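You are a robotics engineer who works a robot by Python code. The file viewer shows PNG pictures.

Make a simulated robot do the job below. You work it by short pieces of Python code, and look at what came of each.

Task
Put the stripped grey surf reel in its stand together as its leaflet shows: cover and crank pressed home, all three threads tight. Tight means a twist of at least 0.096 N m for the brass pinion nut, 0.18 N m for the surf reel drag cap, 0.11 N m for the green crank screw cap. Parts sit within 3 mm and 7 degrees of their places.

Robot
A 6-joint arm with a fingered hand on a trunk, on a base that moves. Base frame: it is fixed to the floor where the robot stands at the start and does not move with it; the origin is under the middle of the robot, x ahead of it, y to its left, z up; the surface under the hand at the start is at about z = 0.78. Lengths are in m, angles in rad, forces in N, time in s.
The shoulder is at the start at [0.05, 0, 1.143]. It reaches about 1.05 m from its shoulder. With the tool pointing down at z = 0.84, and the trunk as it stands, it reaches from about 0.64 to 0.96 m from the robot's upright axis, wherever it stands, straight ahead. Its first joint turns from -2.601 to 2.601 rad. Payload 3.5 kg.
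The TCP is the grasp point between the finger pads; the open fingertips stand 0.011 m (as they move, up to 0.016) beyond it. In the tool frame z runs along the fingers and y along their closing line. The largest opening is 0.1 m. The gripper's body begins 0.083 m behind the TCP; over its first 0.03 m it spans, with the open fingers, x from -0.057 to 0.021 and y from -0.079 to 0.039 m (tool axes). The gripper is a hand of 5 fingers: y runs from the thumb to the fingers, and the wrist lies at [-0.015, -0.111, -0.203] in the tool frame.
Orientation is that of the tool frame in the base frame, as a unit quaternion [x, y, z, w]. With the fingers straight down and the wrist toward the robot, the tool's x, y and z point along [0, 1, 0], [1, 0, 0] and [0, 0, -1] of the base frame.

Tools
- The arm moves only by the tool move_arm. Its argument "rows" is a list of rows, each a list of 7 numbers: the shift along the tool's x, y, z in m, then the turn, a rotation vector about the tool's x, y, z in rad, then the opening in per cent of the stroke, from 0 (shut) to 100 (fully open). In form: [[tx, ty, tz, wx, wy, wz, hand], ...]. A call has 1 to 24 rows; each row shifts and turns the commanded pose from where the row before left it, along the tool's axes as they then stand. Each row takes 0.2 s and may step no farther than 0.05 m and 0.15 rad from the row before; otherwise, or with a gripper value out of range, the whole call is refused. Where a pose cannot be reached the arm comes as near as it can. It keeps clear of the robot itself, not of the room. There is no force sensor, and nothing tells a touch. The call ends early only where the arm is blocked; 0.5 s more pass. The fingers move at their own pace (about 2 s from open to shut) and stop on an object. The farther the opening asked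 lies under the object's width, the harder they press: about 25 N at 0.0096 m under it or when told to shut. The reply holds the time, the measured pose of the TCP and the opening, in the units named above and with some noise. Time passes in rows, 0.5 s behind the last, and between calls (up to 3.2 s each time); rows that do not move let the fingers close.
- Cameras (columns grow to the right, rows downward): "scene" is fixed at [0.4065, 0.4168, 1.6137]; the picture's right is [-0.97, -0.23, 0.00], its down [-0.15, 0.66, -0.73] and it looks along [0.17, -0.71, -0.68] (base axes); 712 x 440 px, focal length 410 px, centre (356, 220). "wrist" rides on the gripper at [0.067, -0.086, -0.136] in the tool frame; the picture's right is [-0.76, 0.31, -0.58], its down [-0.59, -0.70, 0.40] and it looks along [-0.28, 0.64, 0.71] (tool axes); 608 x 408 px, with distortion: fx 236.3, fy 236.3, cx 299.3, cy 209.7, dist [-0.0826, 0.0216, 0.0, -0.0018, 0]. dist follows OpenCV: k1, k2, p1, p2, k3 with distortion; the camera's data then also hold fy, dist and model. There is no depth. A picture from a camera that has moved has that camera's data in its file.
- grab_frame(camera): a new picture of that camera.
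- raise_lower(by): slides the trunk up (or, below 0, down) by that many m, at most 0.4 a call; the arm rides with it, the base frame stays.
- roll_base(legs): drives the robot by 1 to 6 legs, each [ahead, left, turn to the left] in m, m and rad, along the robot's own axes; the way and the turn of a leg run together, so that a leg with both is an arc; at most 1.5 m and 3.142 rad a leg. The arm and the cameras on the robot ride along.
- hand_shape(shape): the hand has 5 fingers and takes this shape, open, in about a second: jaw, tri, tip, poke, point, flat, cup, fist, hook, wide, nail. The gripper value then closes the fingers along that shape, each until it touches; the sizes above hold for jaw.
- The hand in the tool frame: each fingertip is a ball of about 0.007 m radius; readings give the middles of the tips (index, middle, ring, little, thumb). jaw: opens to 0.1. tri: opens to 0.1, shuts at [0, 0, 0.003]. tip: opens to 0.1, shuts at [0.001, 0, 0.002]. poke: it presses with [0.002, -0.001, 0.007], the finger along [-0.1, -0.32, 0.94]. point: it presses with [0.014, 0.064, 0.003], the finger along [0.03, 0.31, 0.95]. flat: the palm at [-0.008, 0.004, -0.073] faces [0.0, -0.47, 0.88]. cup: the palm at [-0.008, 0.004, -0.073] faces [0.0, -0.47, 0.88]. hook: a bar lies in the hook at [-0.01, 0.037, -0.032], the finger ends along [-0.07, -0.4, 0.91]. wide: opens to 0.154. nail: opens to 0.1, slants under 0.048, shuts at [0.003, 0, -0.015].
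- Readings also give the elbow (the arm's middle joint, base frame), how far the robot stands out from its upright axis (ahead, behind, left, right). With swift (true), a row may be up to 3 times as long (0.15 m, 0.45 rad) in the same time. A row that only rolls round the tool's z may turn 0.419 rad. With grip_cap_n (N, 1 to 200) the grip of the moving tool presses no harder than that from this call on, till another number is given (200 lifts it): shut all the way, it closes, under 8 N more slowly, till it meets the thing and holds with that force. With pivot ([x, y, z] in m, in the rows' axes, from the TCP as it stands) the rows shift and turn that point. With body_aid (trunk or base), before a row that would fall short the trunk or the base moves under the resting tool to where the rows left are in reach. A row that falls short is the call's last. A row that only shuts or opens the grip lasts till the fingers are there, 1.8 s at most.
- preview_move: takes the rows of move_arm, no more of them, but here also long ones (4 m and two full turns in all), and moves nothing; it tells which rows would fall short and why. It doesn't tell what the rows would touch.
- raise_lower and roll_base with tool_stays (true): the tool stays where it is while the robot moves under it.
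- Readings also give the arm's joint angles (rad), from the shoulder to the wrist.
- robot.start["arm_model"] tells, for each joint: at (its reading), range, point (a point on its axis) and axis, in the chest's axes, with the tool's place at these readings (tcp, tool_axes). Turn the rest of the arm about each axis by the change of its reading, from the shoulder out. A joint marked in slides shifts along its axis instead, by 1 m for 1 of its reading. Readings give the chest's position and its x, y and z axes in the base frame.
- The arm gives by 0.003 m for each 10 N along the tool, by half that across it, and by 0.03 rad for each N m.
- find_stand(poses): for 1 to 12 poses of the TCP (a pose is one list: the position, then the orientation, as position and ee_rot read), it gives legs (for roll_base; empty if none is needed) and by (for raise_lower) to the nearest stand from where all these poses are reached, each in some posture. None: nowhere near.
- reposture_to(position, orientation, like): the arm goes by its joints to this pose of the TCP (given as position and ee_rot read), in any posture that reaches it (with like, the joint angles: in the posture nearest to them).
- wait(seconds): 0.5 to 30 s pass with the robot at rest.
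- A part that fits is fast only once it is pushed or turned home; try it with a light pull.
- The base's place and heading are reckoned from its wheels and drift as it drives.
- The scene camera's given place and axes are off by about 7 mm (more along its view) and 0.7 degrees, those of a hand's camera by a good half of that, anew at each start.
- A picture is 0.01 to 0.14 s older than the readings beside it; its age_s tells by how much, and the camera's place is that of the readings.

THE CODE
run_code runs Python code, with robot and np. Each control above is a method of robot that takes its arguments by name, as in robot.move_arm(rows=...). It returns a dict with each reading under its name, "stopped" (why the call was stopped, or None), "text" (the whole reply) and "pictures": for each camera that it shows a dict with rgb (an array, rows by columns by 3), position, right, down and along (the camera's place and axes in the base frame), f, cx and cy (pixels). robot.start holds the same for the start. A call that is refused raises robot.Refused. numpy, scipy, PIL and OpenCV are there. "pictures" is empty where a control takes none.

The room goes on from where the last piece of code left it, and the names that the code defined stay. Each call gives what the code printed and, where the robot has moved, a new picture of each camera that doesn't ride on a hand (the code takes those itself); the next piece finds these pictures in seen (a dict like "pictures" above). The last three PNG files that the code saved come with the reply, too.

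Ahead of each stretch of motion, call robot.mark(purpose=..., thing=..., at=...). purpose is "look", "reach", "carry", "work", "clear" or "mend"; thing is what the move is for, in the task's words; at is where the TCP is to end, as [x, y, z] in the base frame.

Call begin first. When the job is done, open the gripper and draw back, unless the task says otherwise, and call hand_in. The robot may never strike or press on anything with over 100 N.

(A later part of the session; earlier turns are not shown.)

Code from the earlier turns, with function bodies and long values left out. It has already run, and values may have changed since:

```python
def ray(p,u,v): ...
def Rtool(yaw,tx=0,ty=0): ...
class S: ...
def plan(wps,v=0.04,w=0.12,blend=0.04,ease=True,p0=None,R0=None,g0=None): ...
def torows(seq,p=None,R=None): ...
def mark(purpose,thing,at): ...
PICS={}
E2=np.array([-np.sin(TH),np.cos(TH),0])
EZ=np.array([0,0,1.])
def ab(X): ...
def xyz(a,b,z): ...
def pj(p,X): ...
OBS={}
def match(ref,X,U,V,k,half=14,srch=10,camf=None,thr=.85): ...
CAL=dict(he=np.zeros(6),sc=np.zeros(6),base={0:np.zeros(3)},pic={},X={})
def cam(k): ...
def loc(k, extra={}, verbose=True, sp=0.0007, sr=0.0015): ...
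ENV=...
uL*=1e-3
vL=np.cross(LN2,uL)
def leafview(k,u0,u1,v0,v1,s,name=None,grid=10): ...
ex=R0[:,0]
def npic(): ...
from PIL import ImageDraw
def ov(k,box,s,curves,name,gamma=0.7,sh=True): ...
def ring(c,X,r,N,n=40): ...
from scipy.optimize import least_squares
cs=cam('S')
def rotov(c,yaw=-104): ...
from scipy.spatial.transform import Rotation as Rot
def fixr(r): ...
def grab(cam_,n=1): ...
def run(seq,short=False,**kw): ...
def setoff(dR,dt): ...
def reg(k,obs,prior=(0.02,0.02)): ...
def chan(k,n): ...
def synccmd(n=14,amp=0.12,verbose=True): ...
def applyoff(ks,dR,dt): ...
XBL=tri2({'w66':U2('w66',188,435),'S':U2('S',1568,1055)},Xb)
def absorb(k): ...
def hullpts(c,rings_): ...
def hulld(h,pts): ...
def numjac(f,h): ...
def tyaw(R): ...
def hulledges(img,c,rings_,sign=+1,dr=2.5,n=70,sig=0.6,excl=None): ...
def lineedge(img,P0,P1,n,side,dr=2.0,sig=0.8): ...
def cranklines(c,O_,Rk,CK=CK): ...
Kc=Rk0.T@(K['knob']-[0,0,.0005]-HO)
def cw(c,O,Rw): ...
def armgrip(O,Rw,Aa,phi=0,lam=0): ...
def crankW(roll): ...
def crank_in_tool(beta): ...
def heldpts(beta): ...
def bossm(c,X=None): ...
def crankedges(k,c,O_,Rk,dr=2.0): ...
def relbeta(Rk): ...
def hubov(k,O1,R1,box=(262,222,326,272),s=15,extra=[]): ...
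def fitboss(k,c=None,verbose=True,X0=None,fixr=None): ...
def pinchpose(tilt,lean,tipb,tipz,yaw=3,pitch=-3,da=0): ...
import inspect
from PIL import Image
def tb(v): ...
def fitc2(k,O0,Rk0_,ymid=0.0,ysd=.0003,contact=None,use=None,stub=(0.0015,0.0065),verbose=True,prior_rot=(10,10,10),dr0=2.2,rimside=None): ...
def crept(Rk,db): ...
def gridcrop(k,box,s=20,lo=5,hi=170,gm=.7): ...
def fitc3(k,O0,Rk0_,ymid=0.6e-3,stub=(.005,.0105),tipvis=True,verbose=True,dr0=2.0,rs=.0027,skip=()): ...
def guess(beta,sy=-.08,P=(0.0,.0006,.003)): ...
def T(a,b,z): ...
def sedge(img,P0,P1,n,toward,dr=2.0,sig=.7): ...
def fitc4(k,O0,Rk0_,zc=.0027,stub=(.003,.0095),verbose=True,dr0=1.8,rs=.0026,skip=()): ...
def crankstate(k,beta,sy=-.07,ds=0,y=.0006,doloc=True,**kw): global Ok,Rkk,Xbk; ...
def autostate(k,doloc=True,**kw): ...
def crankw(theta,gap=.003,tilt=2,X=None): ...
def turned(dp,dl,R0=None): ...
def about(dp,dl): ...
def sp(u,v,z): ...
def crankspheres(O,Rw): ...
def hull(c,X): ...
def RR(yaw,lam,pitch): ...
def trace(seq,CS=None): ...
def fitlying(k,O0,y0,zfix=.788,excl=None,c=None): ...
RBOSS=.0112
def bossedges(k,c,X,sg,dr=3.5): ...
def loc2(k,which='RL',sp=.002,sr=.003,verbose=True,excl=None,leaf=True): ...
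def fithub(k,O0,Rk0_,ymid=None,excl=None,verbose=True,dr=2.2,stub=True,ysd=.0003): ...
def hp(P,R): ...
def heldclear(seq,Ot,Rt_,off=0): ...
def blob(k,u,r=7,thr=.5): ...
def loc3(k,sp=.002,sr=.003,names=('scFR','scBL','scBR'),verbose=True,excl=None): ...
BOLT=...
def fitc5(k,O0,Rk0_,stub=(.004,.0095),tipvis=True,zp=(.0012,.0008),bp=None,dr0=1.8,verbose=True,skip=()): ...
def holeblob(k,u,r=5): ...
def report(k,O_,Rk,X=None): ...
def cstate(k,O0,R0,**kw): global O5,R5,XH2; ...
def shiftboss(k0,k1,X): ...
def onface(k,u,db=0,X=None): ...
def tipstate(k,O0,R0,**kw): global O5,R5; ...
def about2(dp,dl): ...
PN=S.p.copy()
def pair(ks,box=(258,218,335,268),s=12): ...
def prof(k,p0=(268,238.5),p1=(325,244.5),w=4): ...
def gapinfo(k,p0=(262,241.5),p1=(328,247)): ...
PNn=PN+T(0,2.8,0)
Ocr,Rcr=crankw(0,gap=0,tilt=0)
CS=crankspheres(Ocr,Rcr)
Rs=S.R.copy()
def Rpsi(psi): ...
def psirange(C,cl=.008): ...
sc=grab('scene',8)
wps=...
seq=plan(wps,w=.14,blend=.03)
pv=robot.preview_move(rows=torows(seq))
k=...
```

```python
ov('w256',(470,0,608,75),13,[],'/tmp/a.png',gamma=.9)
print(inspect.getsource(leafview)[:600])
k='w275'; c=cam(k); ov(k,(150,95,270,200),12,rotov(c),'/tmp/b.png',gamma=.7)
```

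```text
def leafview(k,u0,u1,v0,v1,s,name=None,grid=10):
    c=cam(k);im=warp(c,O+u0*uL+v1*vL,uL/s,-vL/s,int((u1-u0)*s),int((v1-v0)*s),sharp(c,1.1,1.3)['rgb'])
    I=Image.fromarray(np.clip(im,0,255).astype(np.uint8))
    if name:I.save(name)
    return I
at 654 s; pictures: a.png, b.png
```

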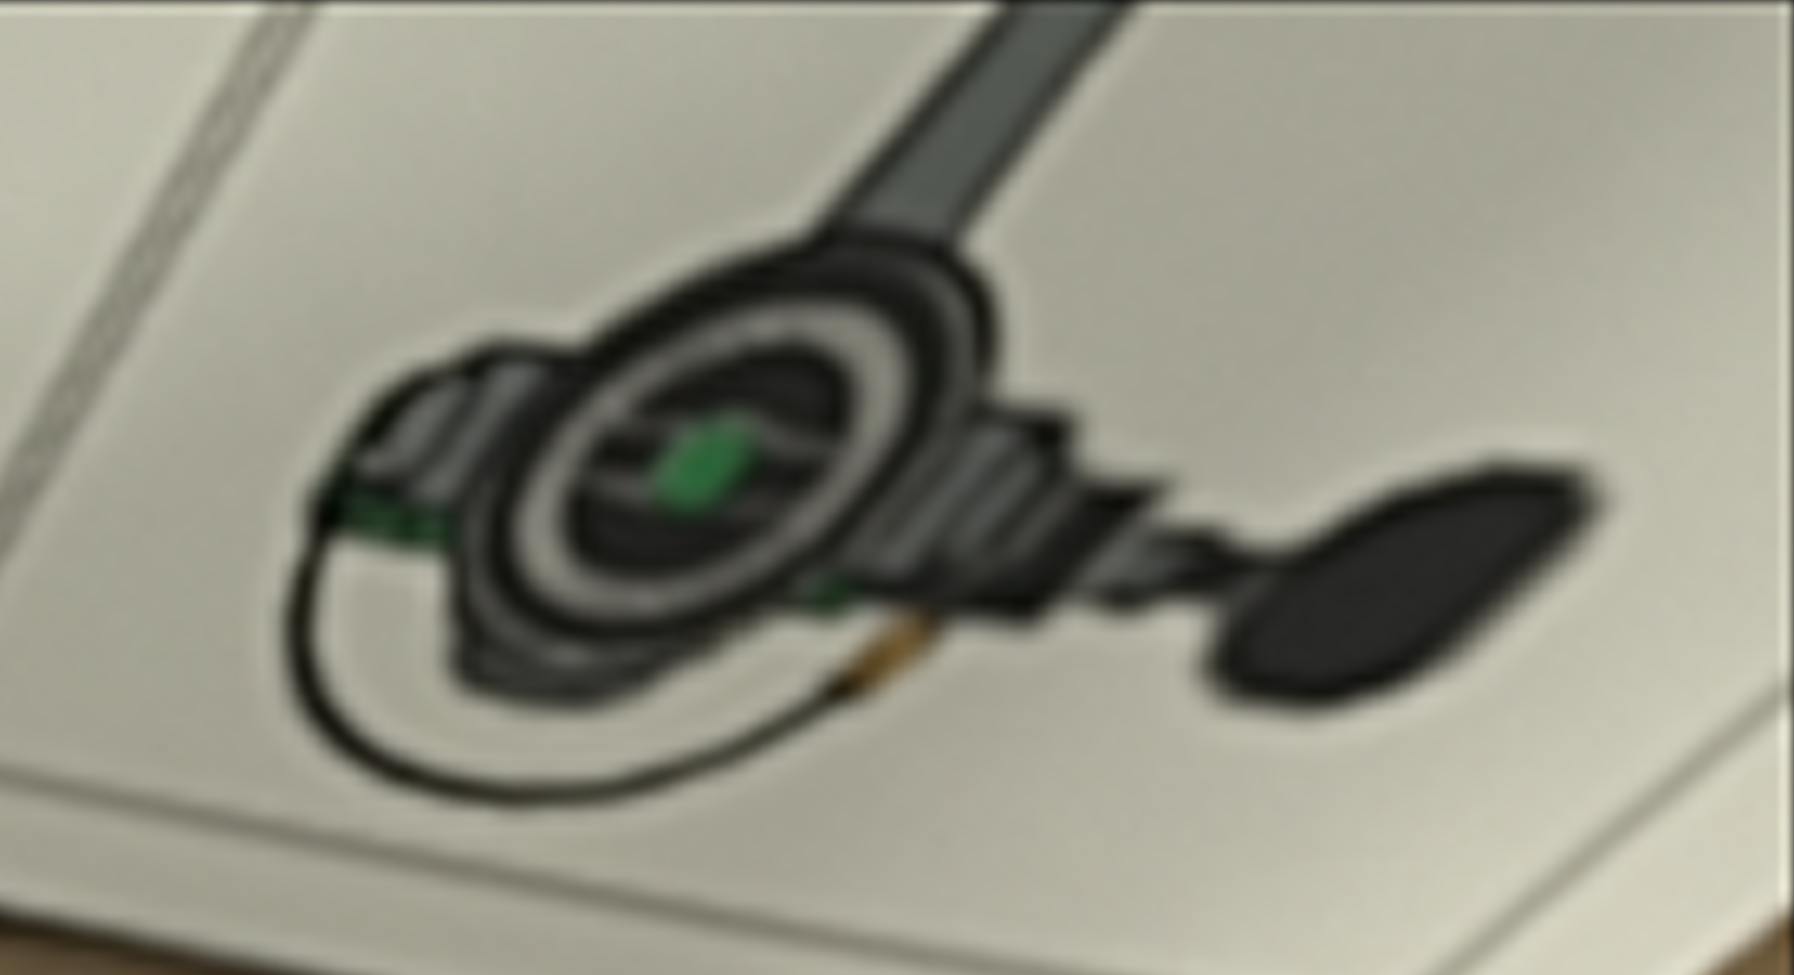

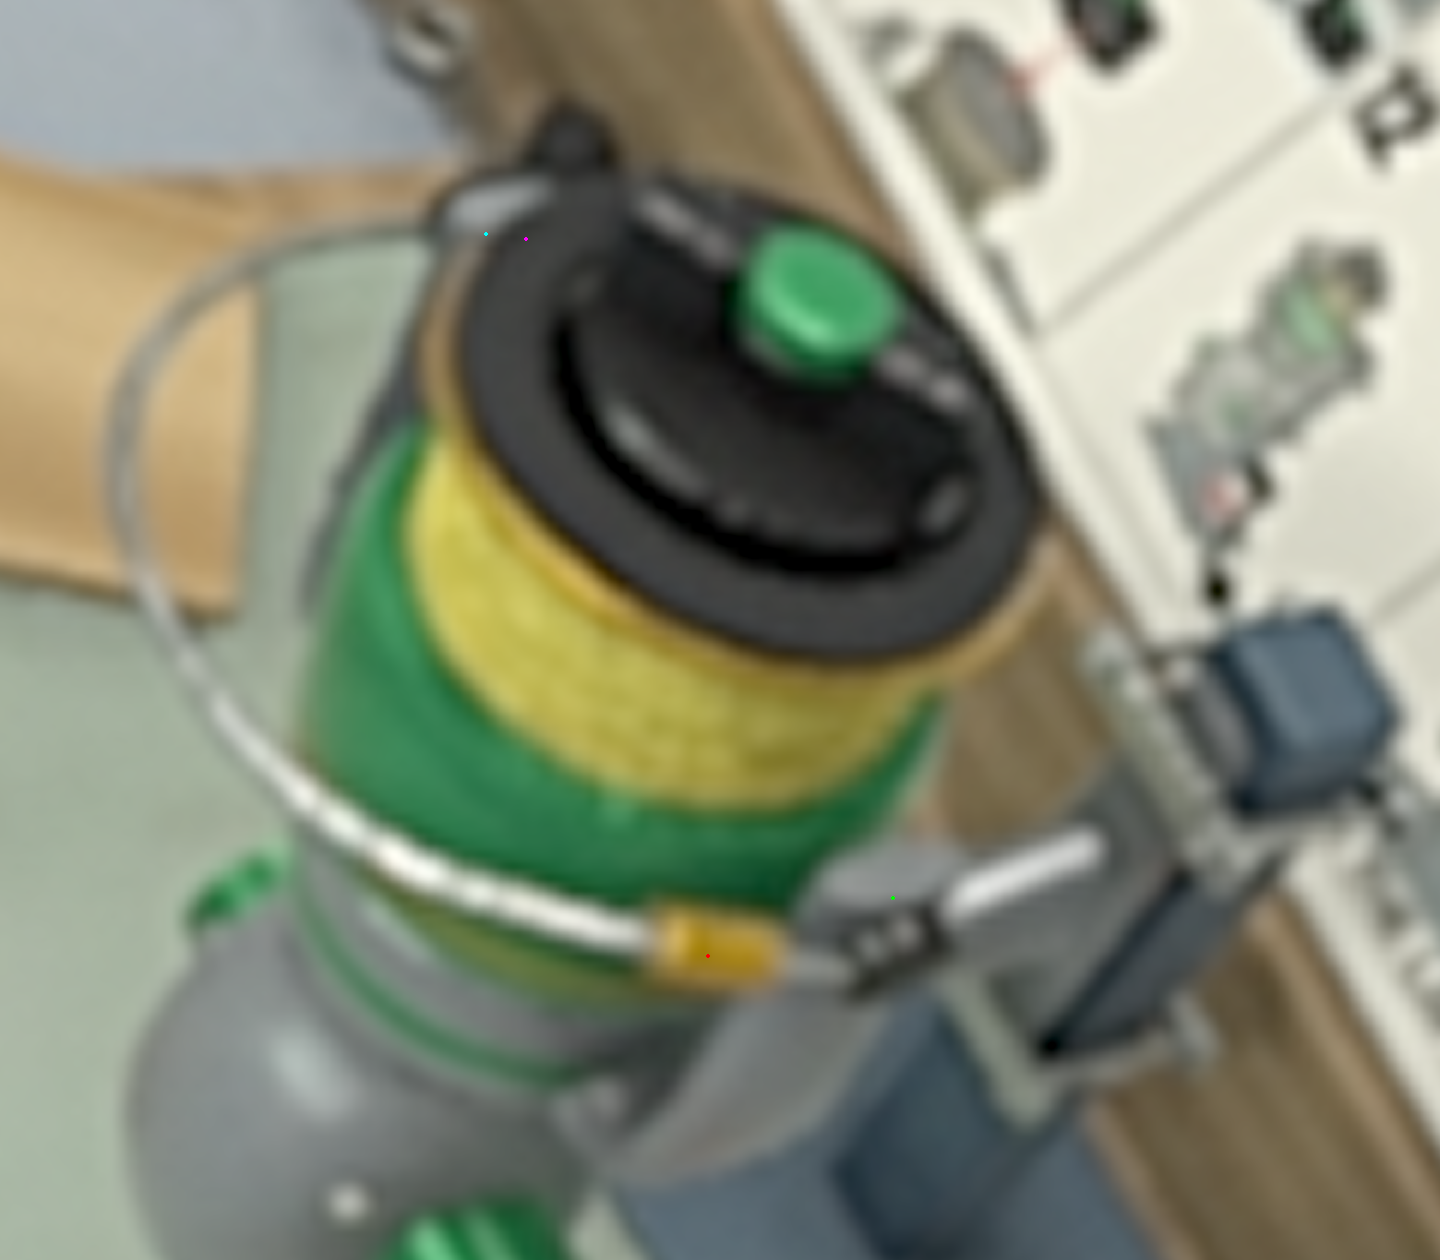

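```python
mark('reach','green crank screw cap',xyz(.657,-.06,.81))
r=fixr(robot.roll_base(legs=[[0.069,0.733,-0.40]])); S.last=r; print(r['text'][:900])
r=fixr(robot.hand_shape(shape='tri')); S.last=r; S.g=100
S.p,S.R=synccmd(); print(ab(S.p),tyaw(S.R),ab(np.array(r['chest position'])))
k=npic(); c=cam(k)
I=ov(k,(0,0,608,408),2.5,[pj(c,np.array([CAL['X'][n] for n in CAL['X'] if n[0] in 'LM'])),pj(c,np.array(list(BOLT.values())))],'/tmp/a.png',gamma=.9)
```

```text
clock: 658.3
position: [0.6162, -0.1842, 1.0845]
ee_rot: [0.75, 0.661, 0.0, 0.0]
grip_width: 0.0515
shape: tip
fingertips: [[-0.0005, 0.0306, 0.0041], [-0.0089, -0.0129, -0.0321], [-0.0237, -0.0157, -0.0407], [-0.033, -0.0162, -0.0476], [0.0001, -0.0316, 0.003]]
joint angles: [0.208, 1.738, 0.0, 0.009, 0.316, -1.169, -0.532]
elbow: [0.424, -0.1293, 1.2699]
trunk travel left (down, up): [-0.7, 0.01]
robot x, y, heading: [0.0665, 0.1145, -0.415]
stands out: [0.671, 0.34, 0.316, 0.311]
chest position: [0.0658, 0.115, 1.2045]
chest axes: [[0.9158, -0.4016, -0.0009], [0.4016, 0.9158, -0.0014], [0.0014, 0.0009, 1.0]]
n 14 rms mm 0.17 dp mm [147.4 467.7   1. ] dR deg [ -0.01  -0.05 -23.34]
[ 0.6498 -0.0305  1.083 ] 6.659849226144492 [0.043  0.1272 1.204 ]
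w276 tips [0.0084, 0.0555, 0.0007] [-0.0003, -0.0572, 0.0029]
at 659 s; pictures: scene, a.png
```

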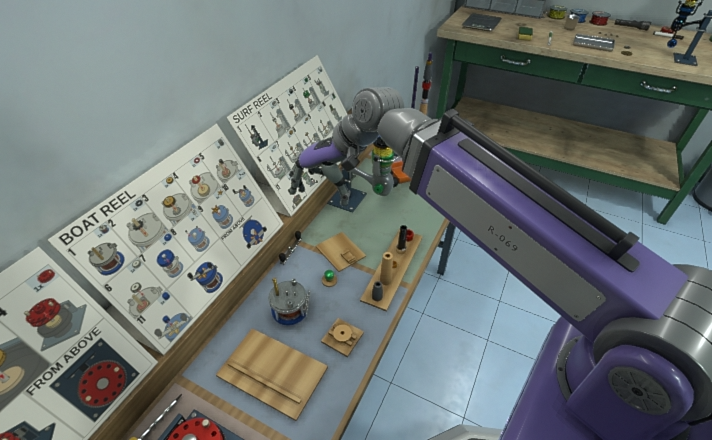

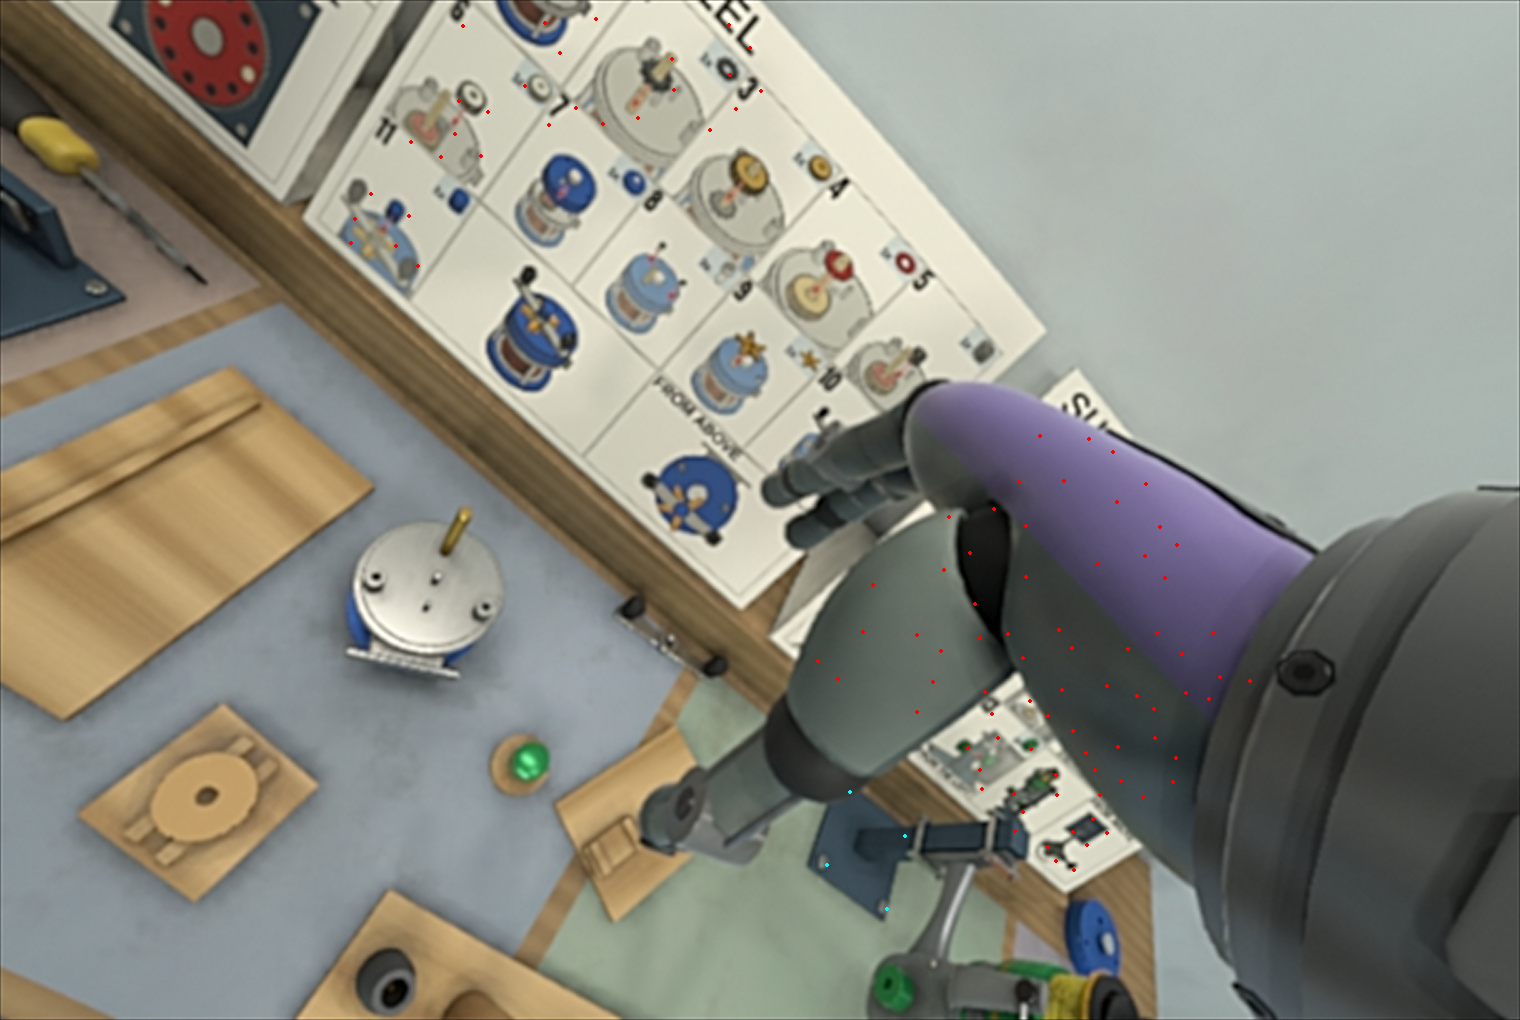

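```python
loc(k,sp=.01,sr=.02); loc(k,sp=.01,sr=.02)
c=cam(k); ex={n:blob(k,pj(c,CAL['X'][n][None])[0],r=3) for n in ('scFL',)}; print(ex,pj(c,np.array([CAL['X']['scFL'],CAL['X']['scFR'],XBL])))
absorb(k); S.last=fixr(robot.wait(seconds=.5)) if False else S.last
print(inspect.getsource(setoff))
```

```text
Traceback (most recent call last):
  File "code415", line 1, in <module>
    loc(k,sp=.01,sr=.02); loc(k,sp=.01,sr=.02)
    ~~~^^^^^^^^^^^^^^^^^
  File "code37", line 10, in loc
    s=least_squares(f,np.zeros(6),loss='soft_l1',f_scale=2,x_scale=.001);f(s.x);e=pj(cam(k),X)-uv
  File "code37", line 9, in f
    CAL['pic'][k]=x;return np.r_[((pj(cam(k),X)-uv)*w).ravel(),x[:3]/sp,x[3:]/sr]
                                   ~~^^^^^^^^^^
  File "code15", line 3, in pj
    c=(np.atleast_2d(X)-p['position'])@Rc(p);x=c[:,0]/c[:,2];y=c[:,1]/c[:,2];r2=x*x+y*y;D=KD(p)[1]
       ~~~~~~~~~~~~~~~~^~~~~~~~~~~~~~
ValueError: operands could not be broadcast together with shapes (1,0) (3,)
at 659 s; pictures: none, as the robot has not moved
```

```python
CAL['pic'].pop(k,None)
obs=[(CAL['X']['scFL'],blob(k,(329,344.5),r=3)),(CAL['X']['scFR'],blob(k,(353,364.5),r=3))]
for nm in list(OBS):
    if nm[0] in 'LM' and nm in CAL['X']:
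        ref='w1' if nm[0]=='L' else 'w4'
        if ref not in OBS[nm]: continue
        c=cam(ref);d=ray(c,*OBS[nm][ref]);X=c['position']+d*((CAL['X'][nm]-c['position'])@d)
        try: m=match(ref,X,uL,vL,k,half=13,srch=22,thr=.85)
        except Exception as e: m=None
        if m is not None: obs.append((CAL['X'][nm],m))
c=cam(k); print(len(obs),np.array([np.array(uv)-pj(c,X[None])[0] for X,uv in obs]).round(1).tolist())
```

```text
27 [[-2.0, -1.1], [3.2, 1.8], [-3.4, -4.0], [-3.3, -3.8], [-3.4, -3.8], [-3.5, -3.7], [-3.7, -3.2], [-3.9, -3.2], [-3.5, -3.6], [-3.7, -3.4], [-3.6, -3.6], [-3.7, -3.0], [-3.8, -3.6], [-3.5, -3.8], [-3.7, -3.6], [-3.7, -3.4], [-3.8, -3.1], [-3.4, -3.6], [-3.7, -3.5], [-3.8, -3.8], [-3.3, -3.8], [-3.5, -3.6], [-3.6, -3.6], [-3.7, -3.4], [-3.9, -3.3], [-3.5, -3.6], [-3.8, -3.1]]
at 659 s; pictures: none, as the robot has not moved
```

```python
obs.pop(1)
Q,t=reg(k,obs); applyoff([k],Q,t); loc(k,sp=.002,sr=.003); absorb(k)
print(ab(S.p),ab(np.array(S.last['chest position'])))
c=cam(k); print(pj(c,np.array([CAL['X']['scFL'],CAL['X']['scFR'],XBL])))
ov(k,(185,280,240,330),20,[],'/tmp/a.png',gamma=.8)
ov(k,(315,325,405,408),12,[pj(c,np.array(list(BOLT.values()))),np.vstack([ring(c,XBL,RBOSS,E2,20),pj(c,XBL[None])])],'/tmp/b.png',gamma=.8)
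```

```text
reg [-0.0017 -0.008   0.0008] res [-0.51 -0.38 -0.24  0.15 -0.27  0.08 -0.2   0.04 -0.16  0.2   0.11 -0.05  0.24 -0.07 -0.15 -0.02  0.02  0.06 -0.08  0.07  0.13 -0.13  0.06  0.13 -0.19  0.06
 -0.08 -0.01  0.06  0.02  0.2  -0.08 -0.17  0.05 -0.01  0.1   0.05  0.14 -0.29  0.11 -0.14  0.04 -0.1   0.07 -0.    0.04  0.36  0.23 -0.13  0.09  0.23 -0.02]
loc w276 23 rms 0.07 [ 0.21 -0.08 -1.58] [ 0.   -0.15  0.05] {}
absorb [ 0.63 -0.   -1.36] [ 0.   -0.15  0.05]
loc w276 23 rms 0.07 [-0.22 -0.22 -1.54] [ 0.01 -0.14  0.03] {}
[ 0.6509 -0.038   1.083 ] [0.0438 0.1187 1.204 ]
[[328.4146 344.9738]
 [352.591  363.1535]
 [354.9035 394.1167]]
at 659 s; pictures: a.png, b.png
```

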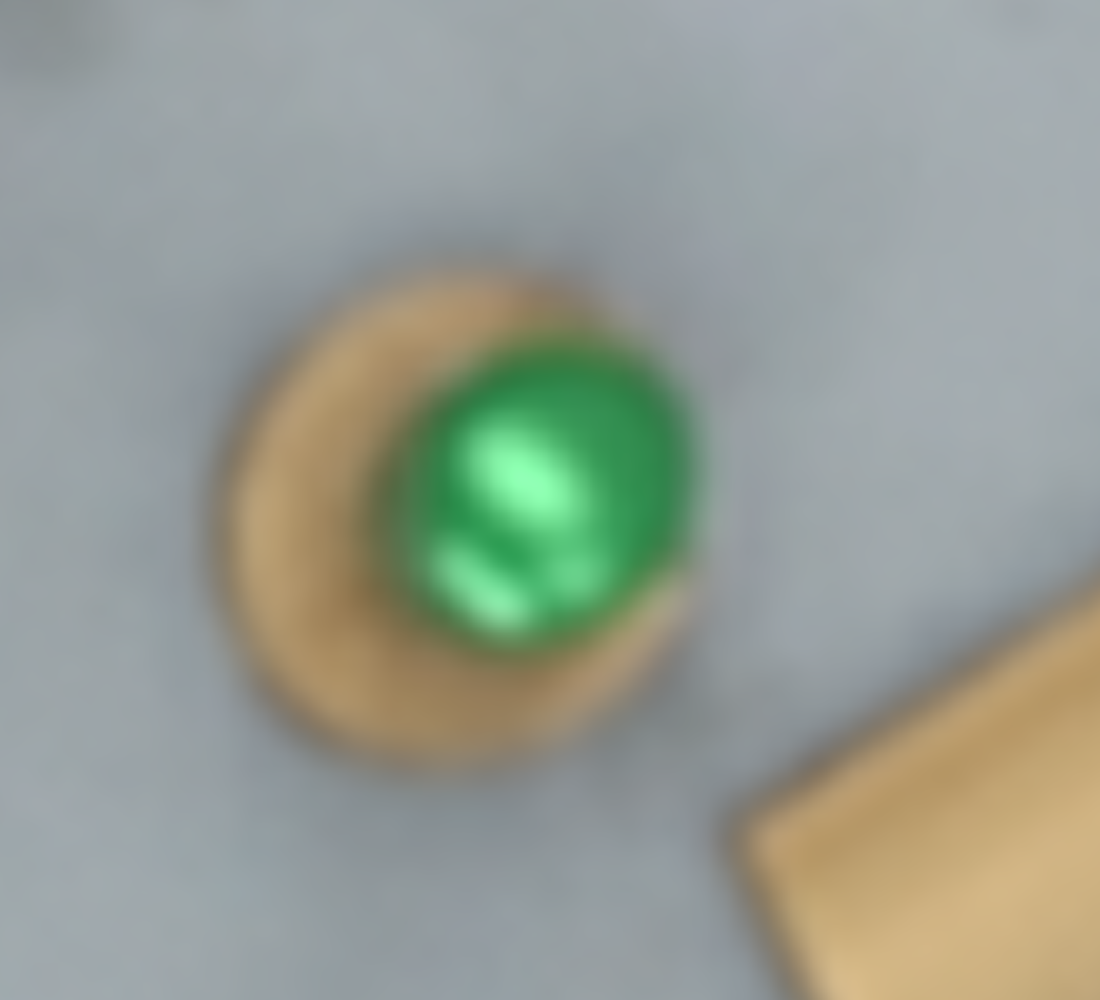

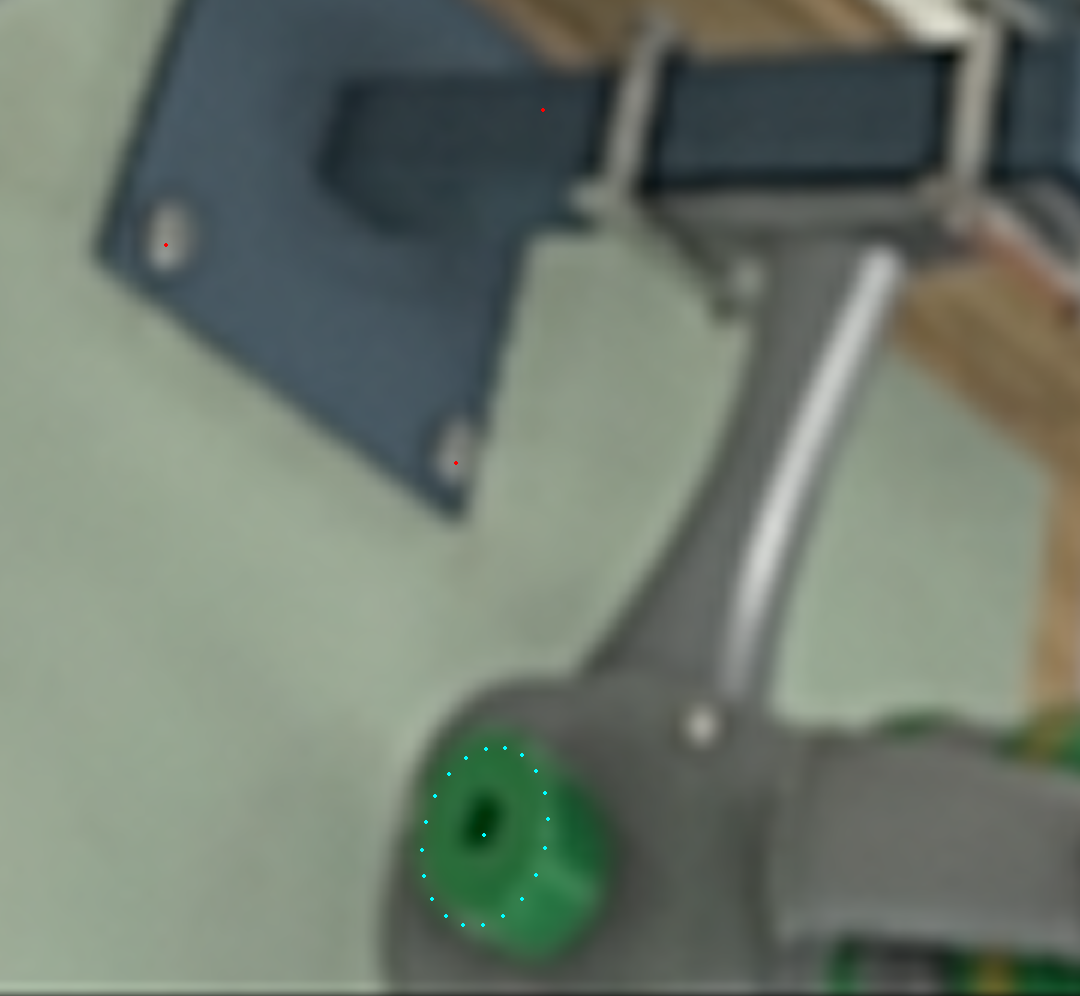

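```python
X0=xyz(.657,-.060,.80)
L=[]
for kk in PICS:
    if not kk.startswith('w'): continue
    try: c=cam(kk)
    except Exception: continue
    if (X0-c['position'])@c['along']<0.05: continue
    u=pj(c,X0[None])[0]; d=np.linalg.norm(X0-c['position'])
    if 20<u[0]<588 and 20<u[1]<388:
        g=chan(kk,'gr')[int(u[1])-8:int(u[1])+9,int(u[0])-8:int(u[0])+9].max()
        if g>25: L.append((d,kk,np.degrees(np.arcsin((c['position']-X0)[2]/d)),u))
L.sort(key=lambda t:t[0]); print([(round(l[0],2),l[1],round(l[2])) for l in L[:40]])
sel=[l for l in L if l[1] in ('w236','w256','w262','w275','w276')]+L[:7]
W=Image.new('RGB',(4*450,3*450))
for i,l in enumerate(sel[:12]):
    u=l[3]; h=int(.026/l[0]*236*1.2)+1; b=(int(u[0])-h,int(u[1])-h,int(u[0])+h,int(u[1])+h)
    I=ov(l[1],b,450/(2*h),[],None,gamma=.7); ImageDraw.Draw(I).text((4,4),l[1],fill='yellow'); W.paste(I,((i%4)*450,(i//4)*450))
W.save('/tmp/a.png')
```

```text
[(np.float64(0.19), 'w232', 58), (np.float64(0.19), 'w233', 58), (np.float64(0.19), 'w231', 59), (np.float64(0.2), 'w234', 60), (np.float64(0.25), 'w230', 64), (np.float64(0.27), 'w235', 68), (np.float64(0.34), 'w38', 21), (np.float64(0.34), 'w39', 21), (np.float64(0.34), 'w37', 25), (np.float64(0.35), 'w40', 26), (np.float64(0.35), 'w45', 29), (np.float64(0.35), 'w49', 29), (np.float64(0.35), 'w48', 29), (np.float64(0.37), 'w54', 28), (np.float64(0.38), 'w168', 23), (np.float64(0.41), 'w11', 48), (np.float64(0.41), 'w12', 48), (np.float64(0.42), 'w134', 46), (np.float64(0.42), 'w112', 47), (np.float64(0.42), 'w85', 47), (np.float64(0.42), 'w88', 47), (np.float64(0.42), 'w97', 46), (np.float64(0.42), 'w26', 44), (np.float64(0.43), 'w27', 43), (np.float64(0.43), 'w28', 44), (np.float64(0.43), 'w111', 47), (np.float64(0.43), 'w106', 48), (np.float64(0.43), 'w146',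 45), (np.float64(0.43), 'w19', 44), (np.float64(0.43), 'w20', 44), (np.float64(0.43), 'w100', 45), (np.float64(0.43), 'w116', 45), (np.float64(0.43), 'w25', 45), (np.float64(0.44), 'w137', 45), (np.float64(0.44), 'w276', 73), (np.float64(0.44), 'w150', 43), (np.float64(0.44), 'w149', 43), (np.float64(0.44), 'w105', 46), (np.float64(0.44), 'w148', 43), (np.float64(0.44), 'w77', 44)]
at 659 s; pictures: a.png
```

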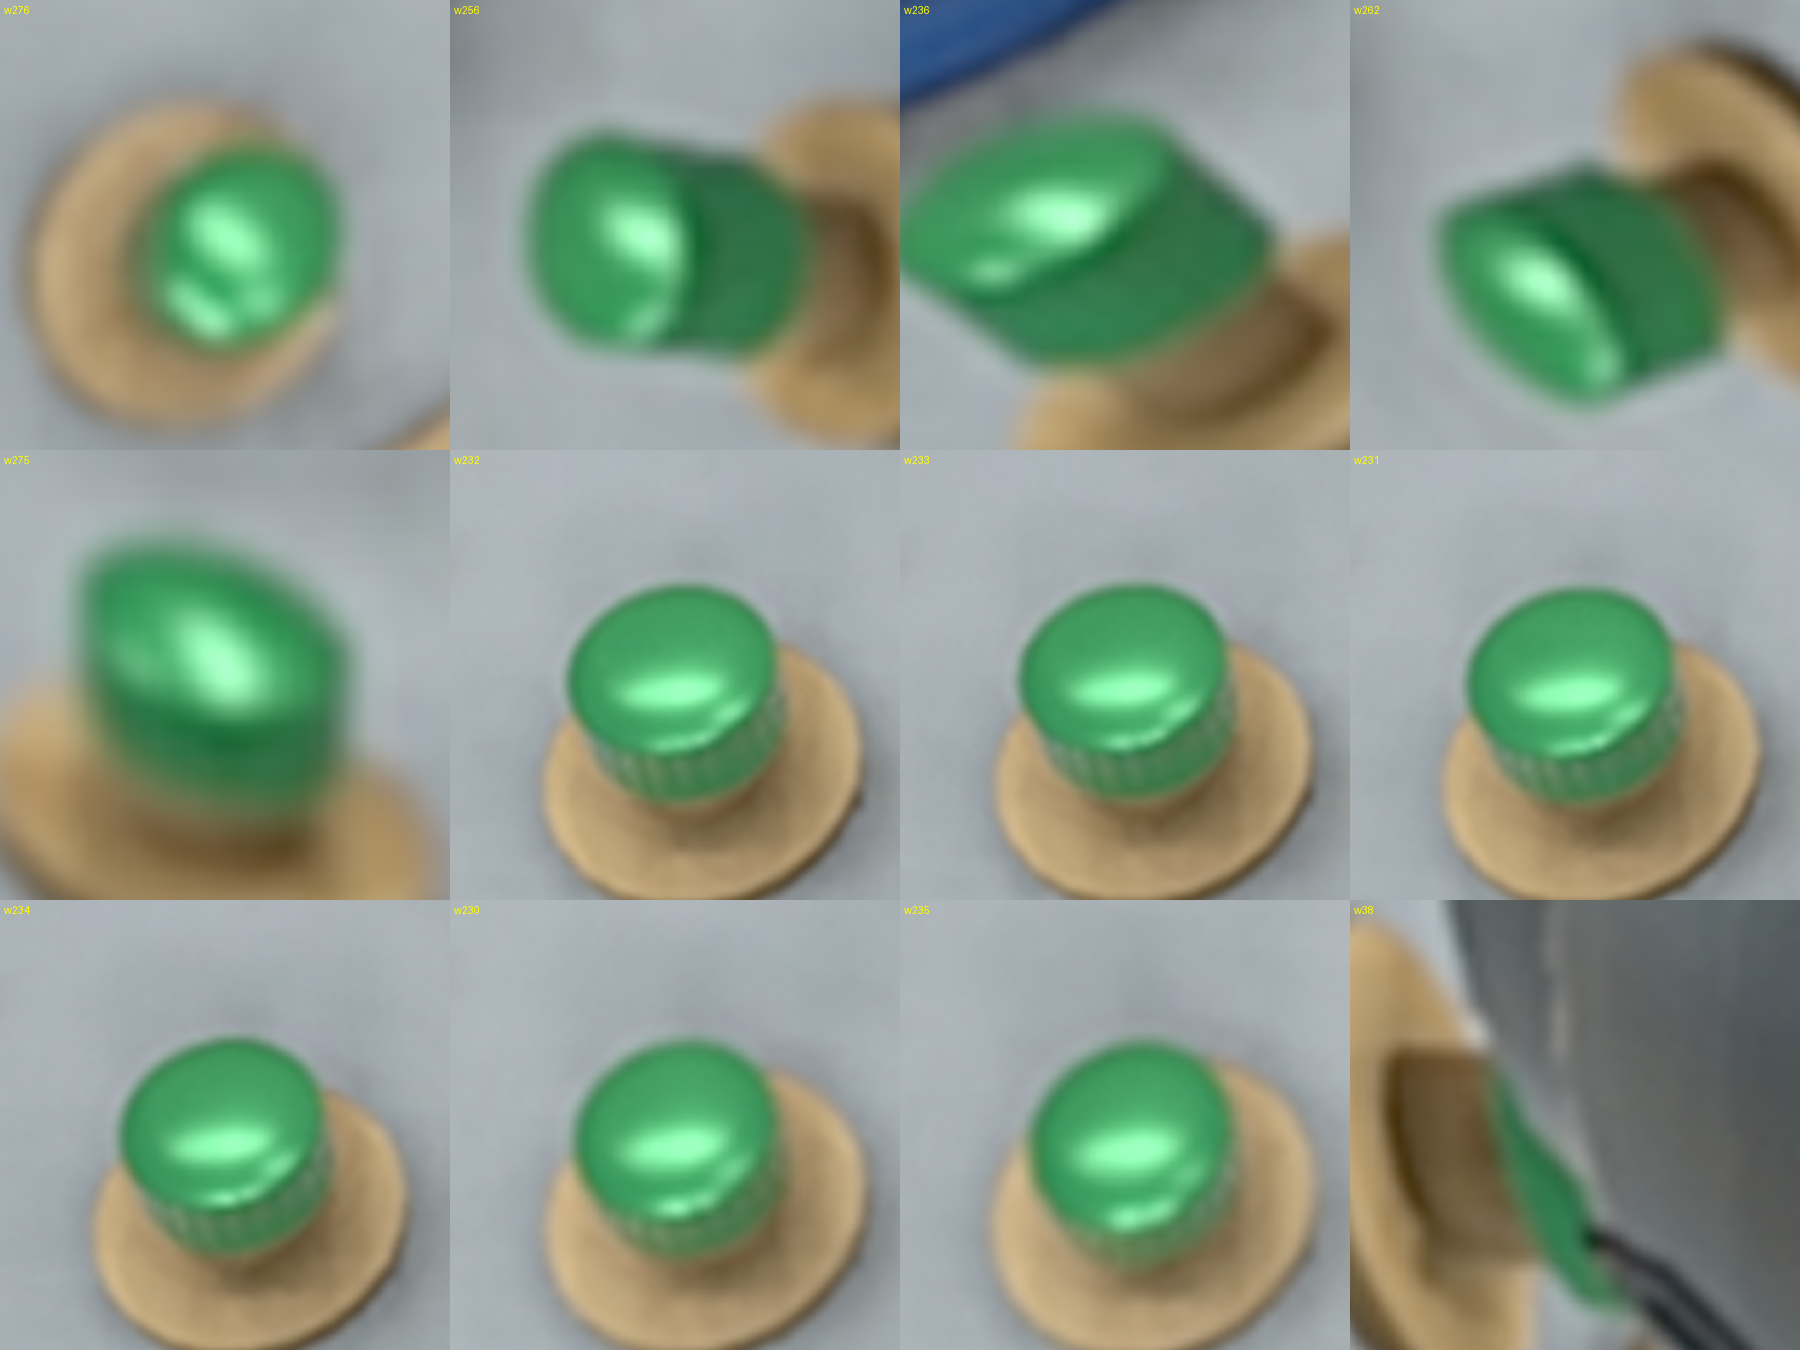

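```python
ks=['w232','w230','w235','w236','w256','w262','w275','w276']
def caprings(x):
    a,b,z0,h,r,d=x[:6]; P=xyz(a,b,z0); return [(P,r,EZ),(P+h*EZ,r,EZ),(P+(h+d*.72)*EZ,r*.55,EZ),(P+(h+d)*EZ,r*.1,EZ)]
x=np.r_[.657,-.060,.792,.013,.0112,.002,np.zeros(2*len(ks))]
for it in range(5):
    Es=[]
    for i,kk in enumerate(ks):
        c=dict(cam(kk)); g=chan(kk,'gr'); e=hulledges(g,c,caprings(x),sign=-1,dr=4 if it<3 else 2.2,n=50,sig=.7); Es.append(e)
    def f(x): return np.r_[np.concatenate([hulld(hullpts(cam(kk),caprings(x)),e-x[6+2*i:8+2*i])/.4 for i,(kk,e) in enumerate(zip(ks,Es))]),x[6:]/.6,(x[5]-.002)/.001]
    s=least_squares(f,x,jac=numjac(f,np.r_[[5e-5]*6,[.05]*(2*len(ks))]),loss='soft_l1',x_scale=np.r_[[1e-3]*6,[1]*(2*len(ks))]); x=s.x
print(x[:6].round(4),x[6:].reshape(-1,2).round(1),'rms',s.fun.std()*.4,np.sqrt(np.diag(np.linalg.inv(s.jac.T@s.jac)))[:6].round(4))
CAPX=x[:6].copy()
W=Image.new('RGB',(4*450,2*450))
for i,kk in enumerate(ks):
    c=cam(kk); u=pj(c,xyz(*x[:2],.80)[None])[0]; d=np.linalg.norm(X0-c['position']); h=int(.026/d*236*1.3)+1; b=(int(u[0])-h,int(u[1])-h,int(u[0])+h,int(u[1])+h)
    W.paste(ov(kk,b,450/(2*h),[np.vstack([ring(c,*rr,24) for rr in caprings(x)[:2]])+x[6+2*i:8+2*i],Es[i]],None,gamma=.7),((i%4)*450,(i//4)*450))
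W.save('/tmp/a.png')
c=cam('w256'); ov('w256',(255,0,365,48),14,[],'/tmp/b.png',gamma=.9)
ov('w236',(280,30,350,125),12,[],'/tmp/c.png',gamma=.9)
```

```text
[ 0.6524 -0.0612  0.7982  0.0133  0.0109  0.002 ] [[ 0.3  0.4]
 [ 0.1  0.1]
 [-0.2 -0.3]
 [ 1.7  0.1]
 [ 1.6 -1.3]
 [ 1.  -0.7]
 [ 0.7  1. ]
 [ 0.4 -1.4]] rms 0.5425495986449719 [0.0005 0.0004 0.001  0.0002 0.0001 0.001 ]
at 659 s; pictures: a.png, b.png, c.png
```

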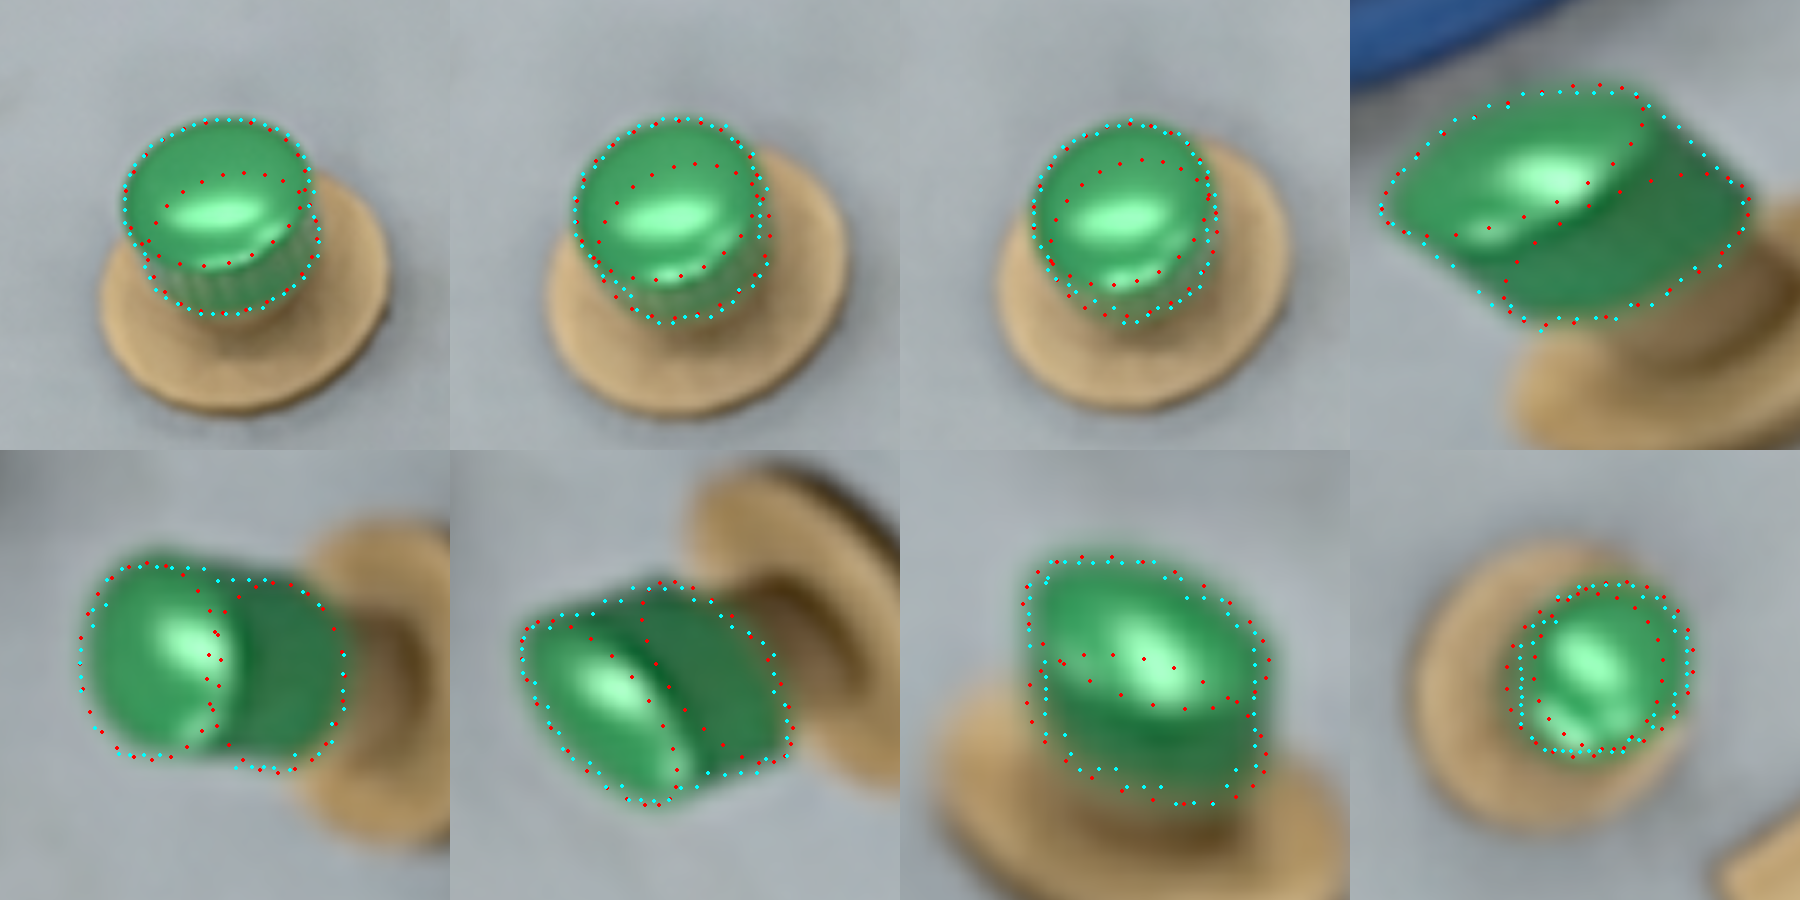

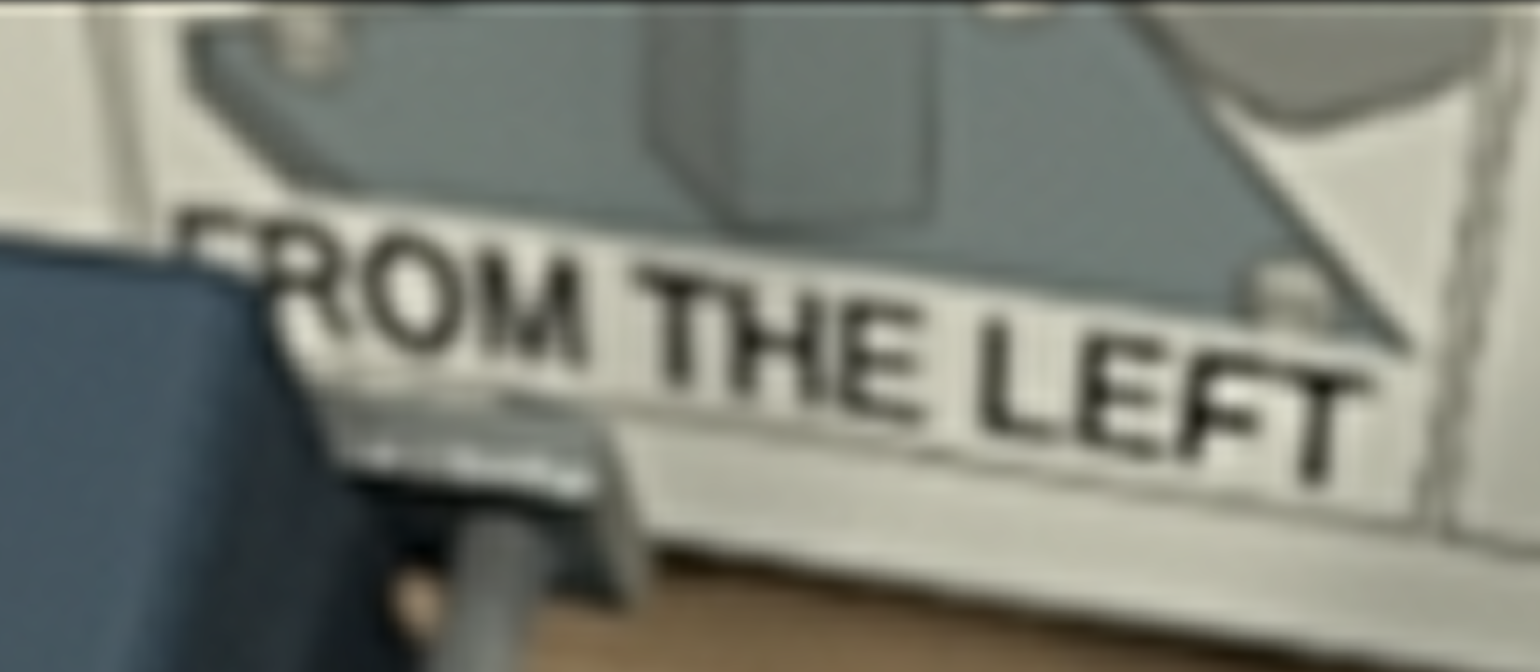

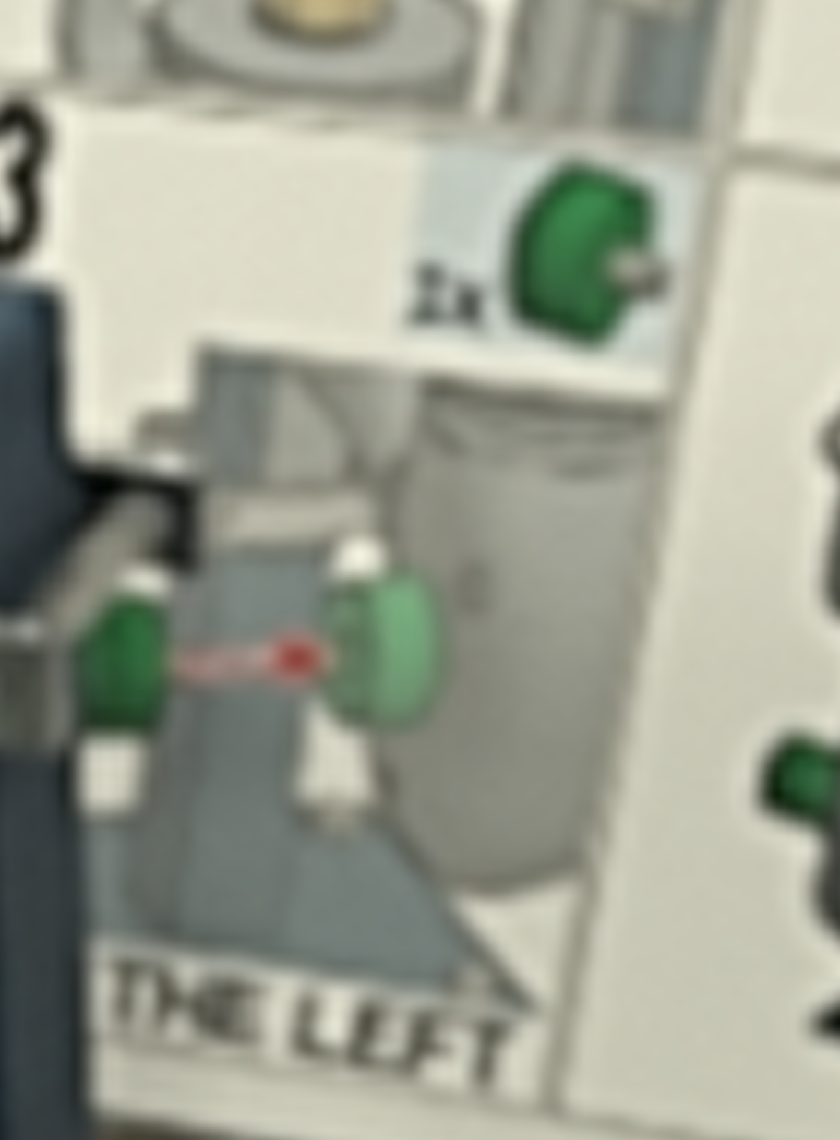

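```python
import inspect
print(list(ENV.keys()))
print(S.last['fingertips'], S.last['grip_width'])
Image.fromarray(np.clip(PICS['w276']['rgb'],0,255).astype(np.uint8)).resize((1824,1224),Image.BICUBIC).save('a.png')
```

```text
['table', 'wall', 'shelf', 'leaf', 'rodA', 'rodB', 'shaft', 'body', 'post', 'stem', 'tray', 'boat', 'cork', 'blue', 'disc', 'armL', 'armR', 'bail', 'spool', 'cap', 'boss', 'crank']
[[0.0084, 0.0555, 0.0007], [-0.0093, 0.0501, 0.0047], [-0.0237, -0.0157, -0.0407], [-0.033, -0.0162, -0.0476], [-0.0003, -0.0572, 0.0029]] 0.0985
at 659 s; pictures: a.png
```

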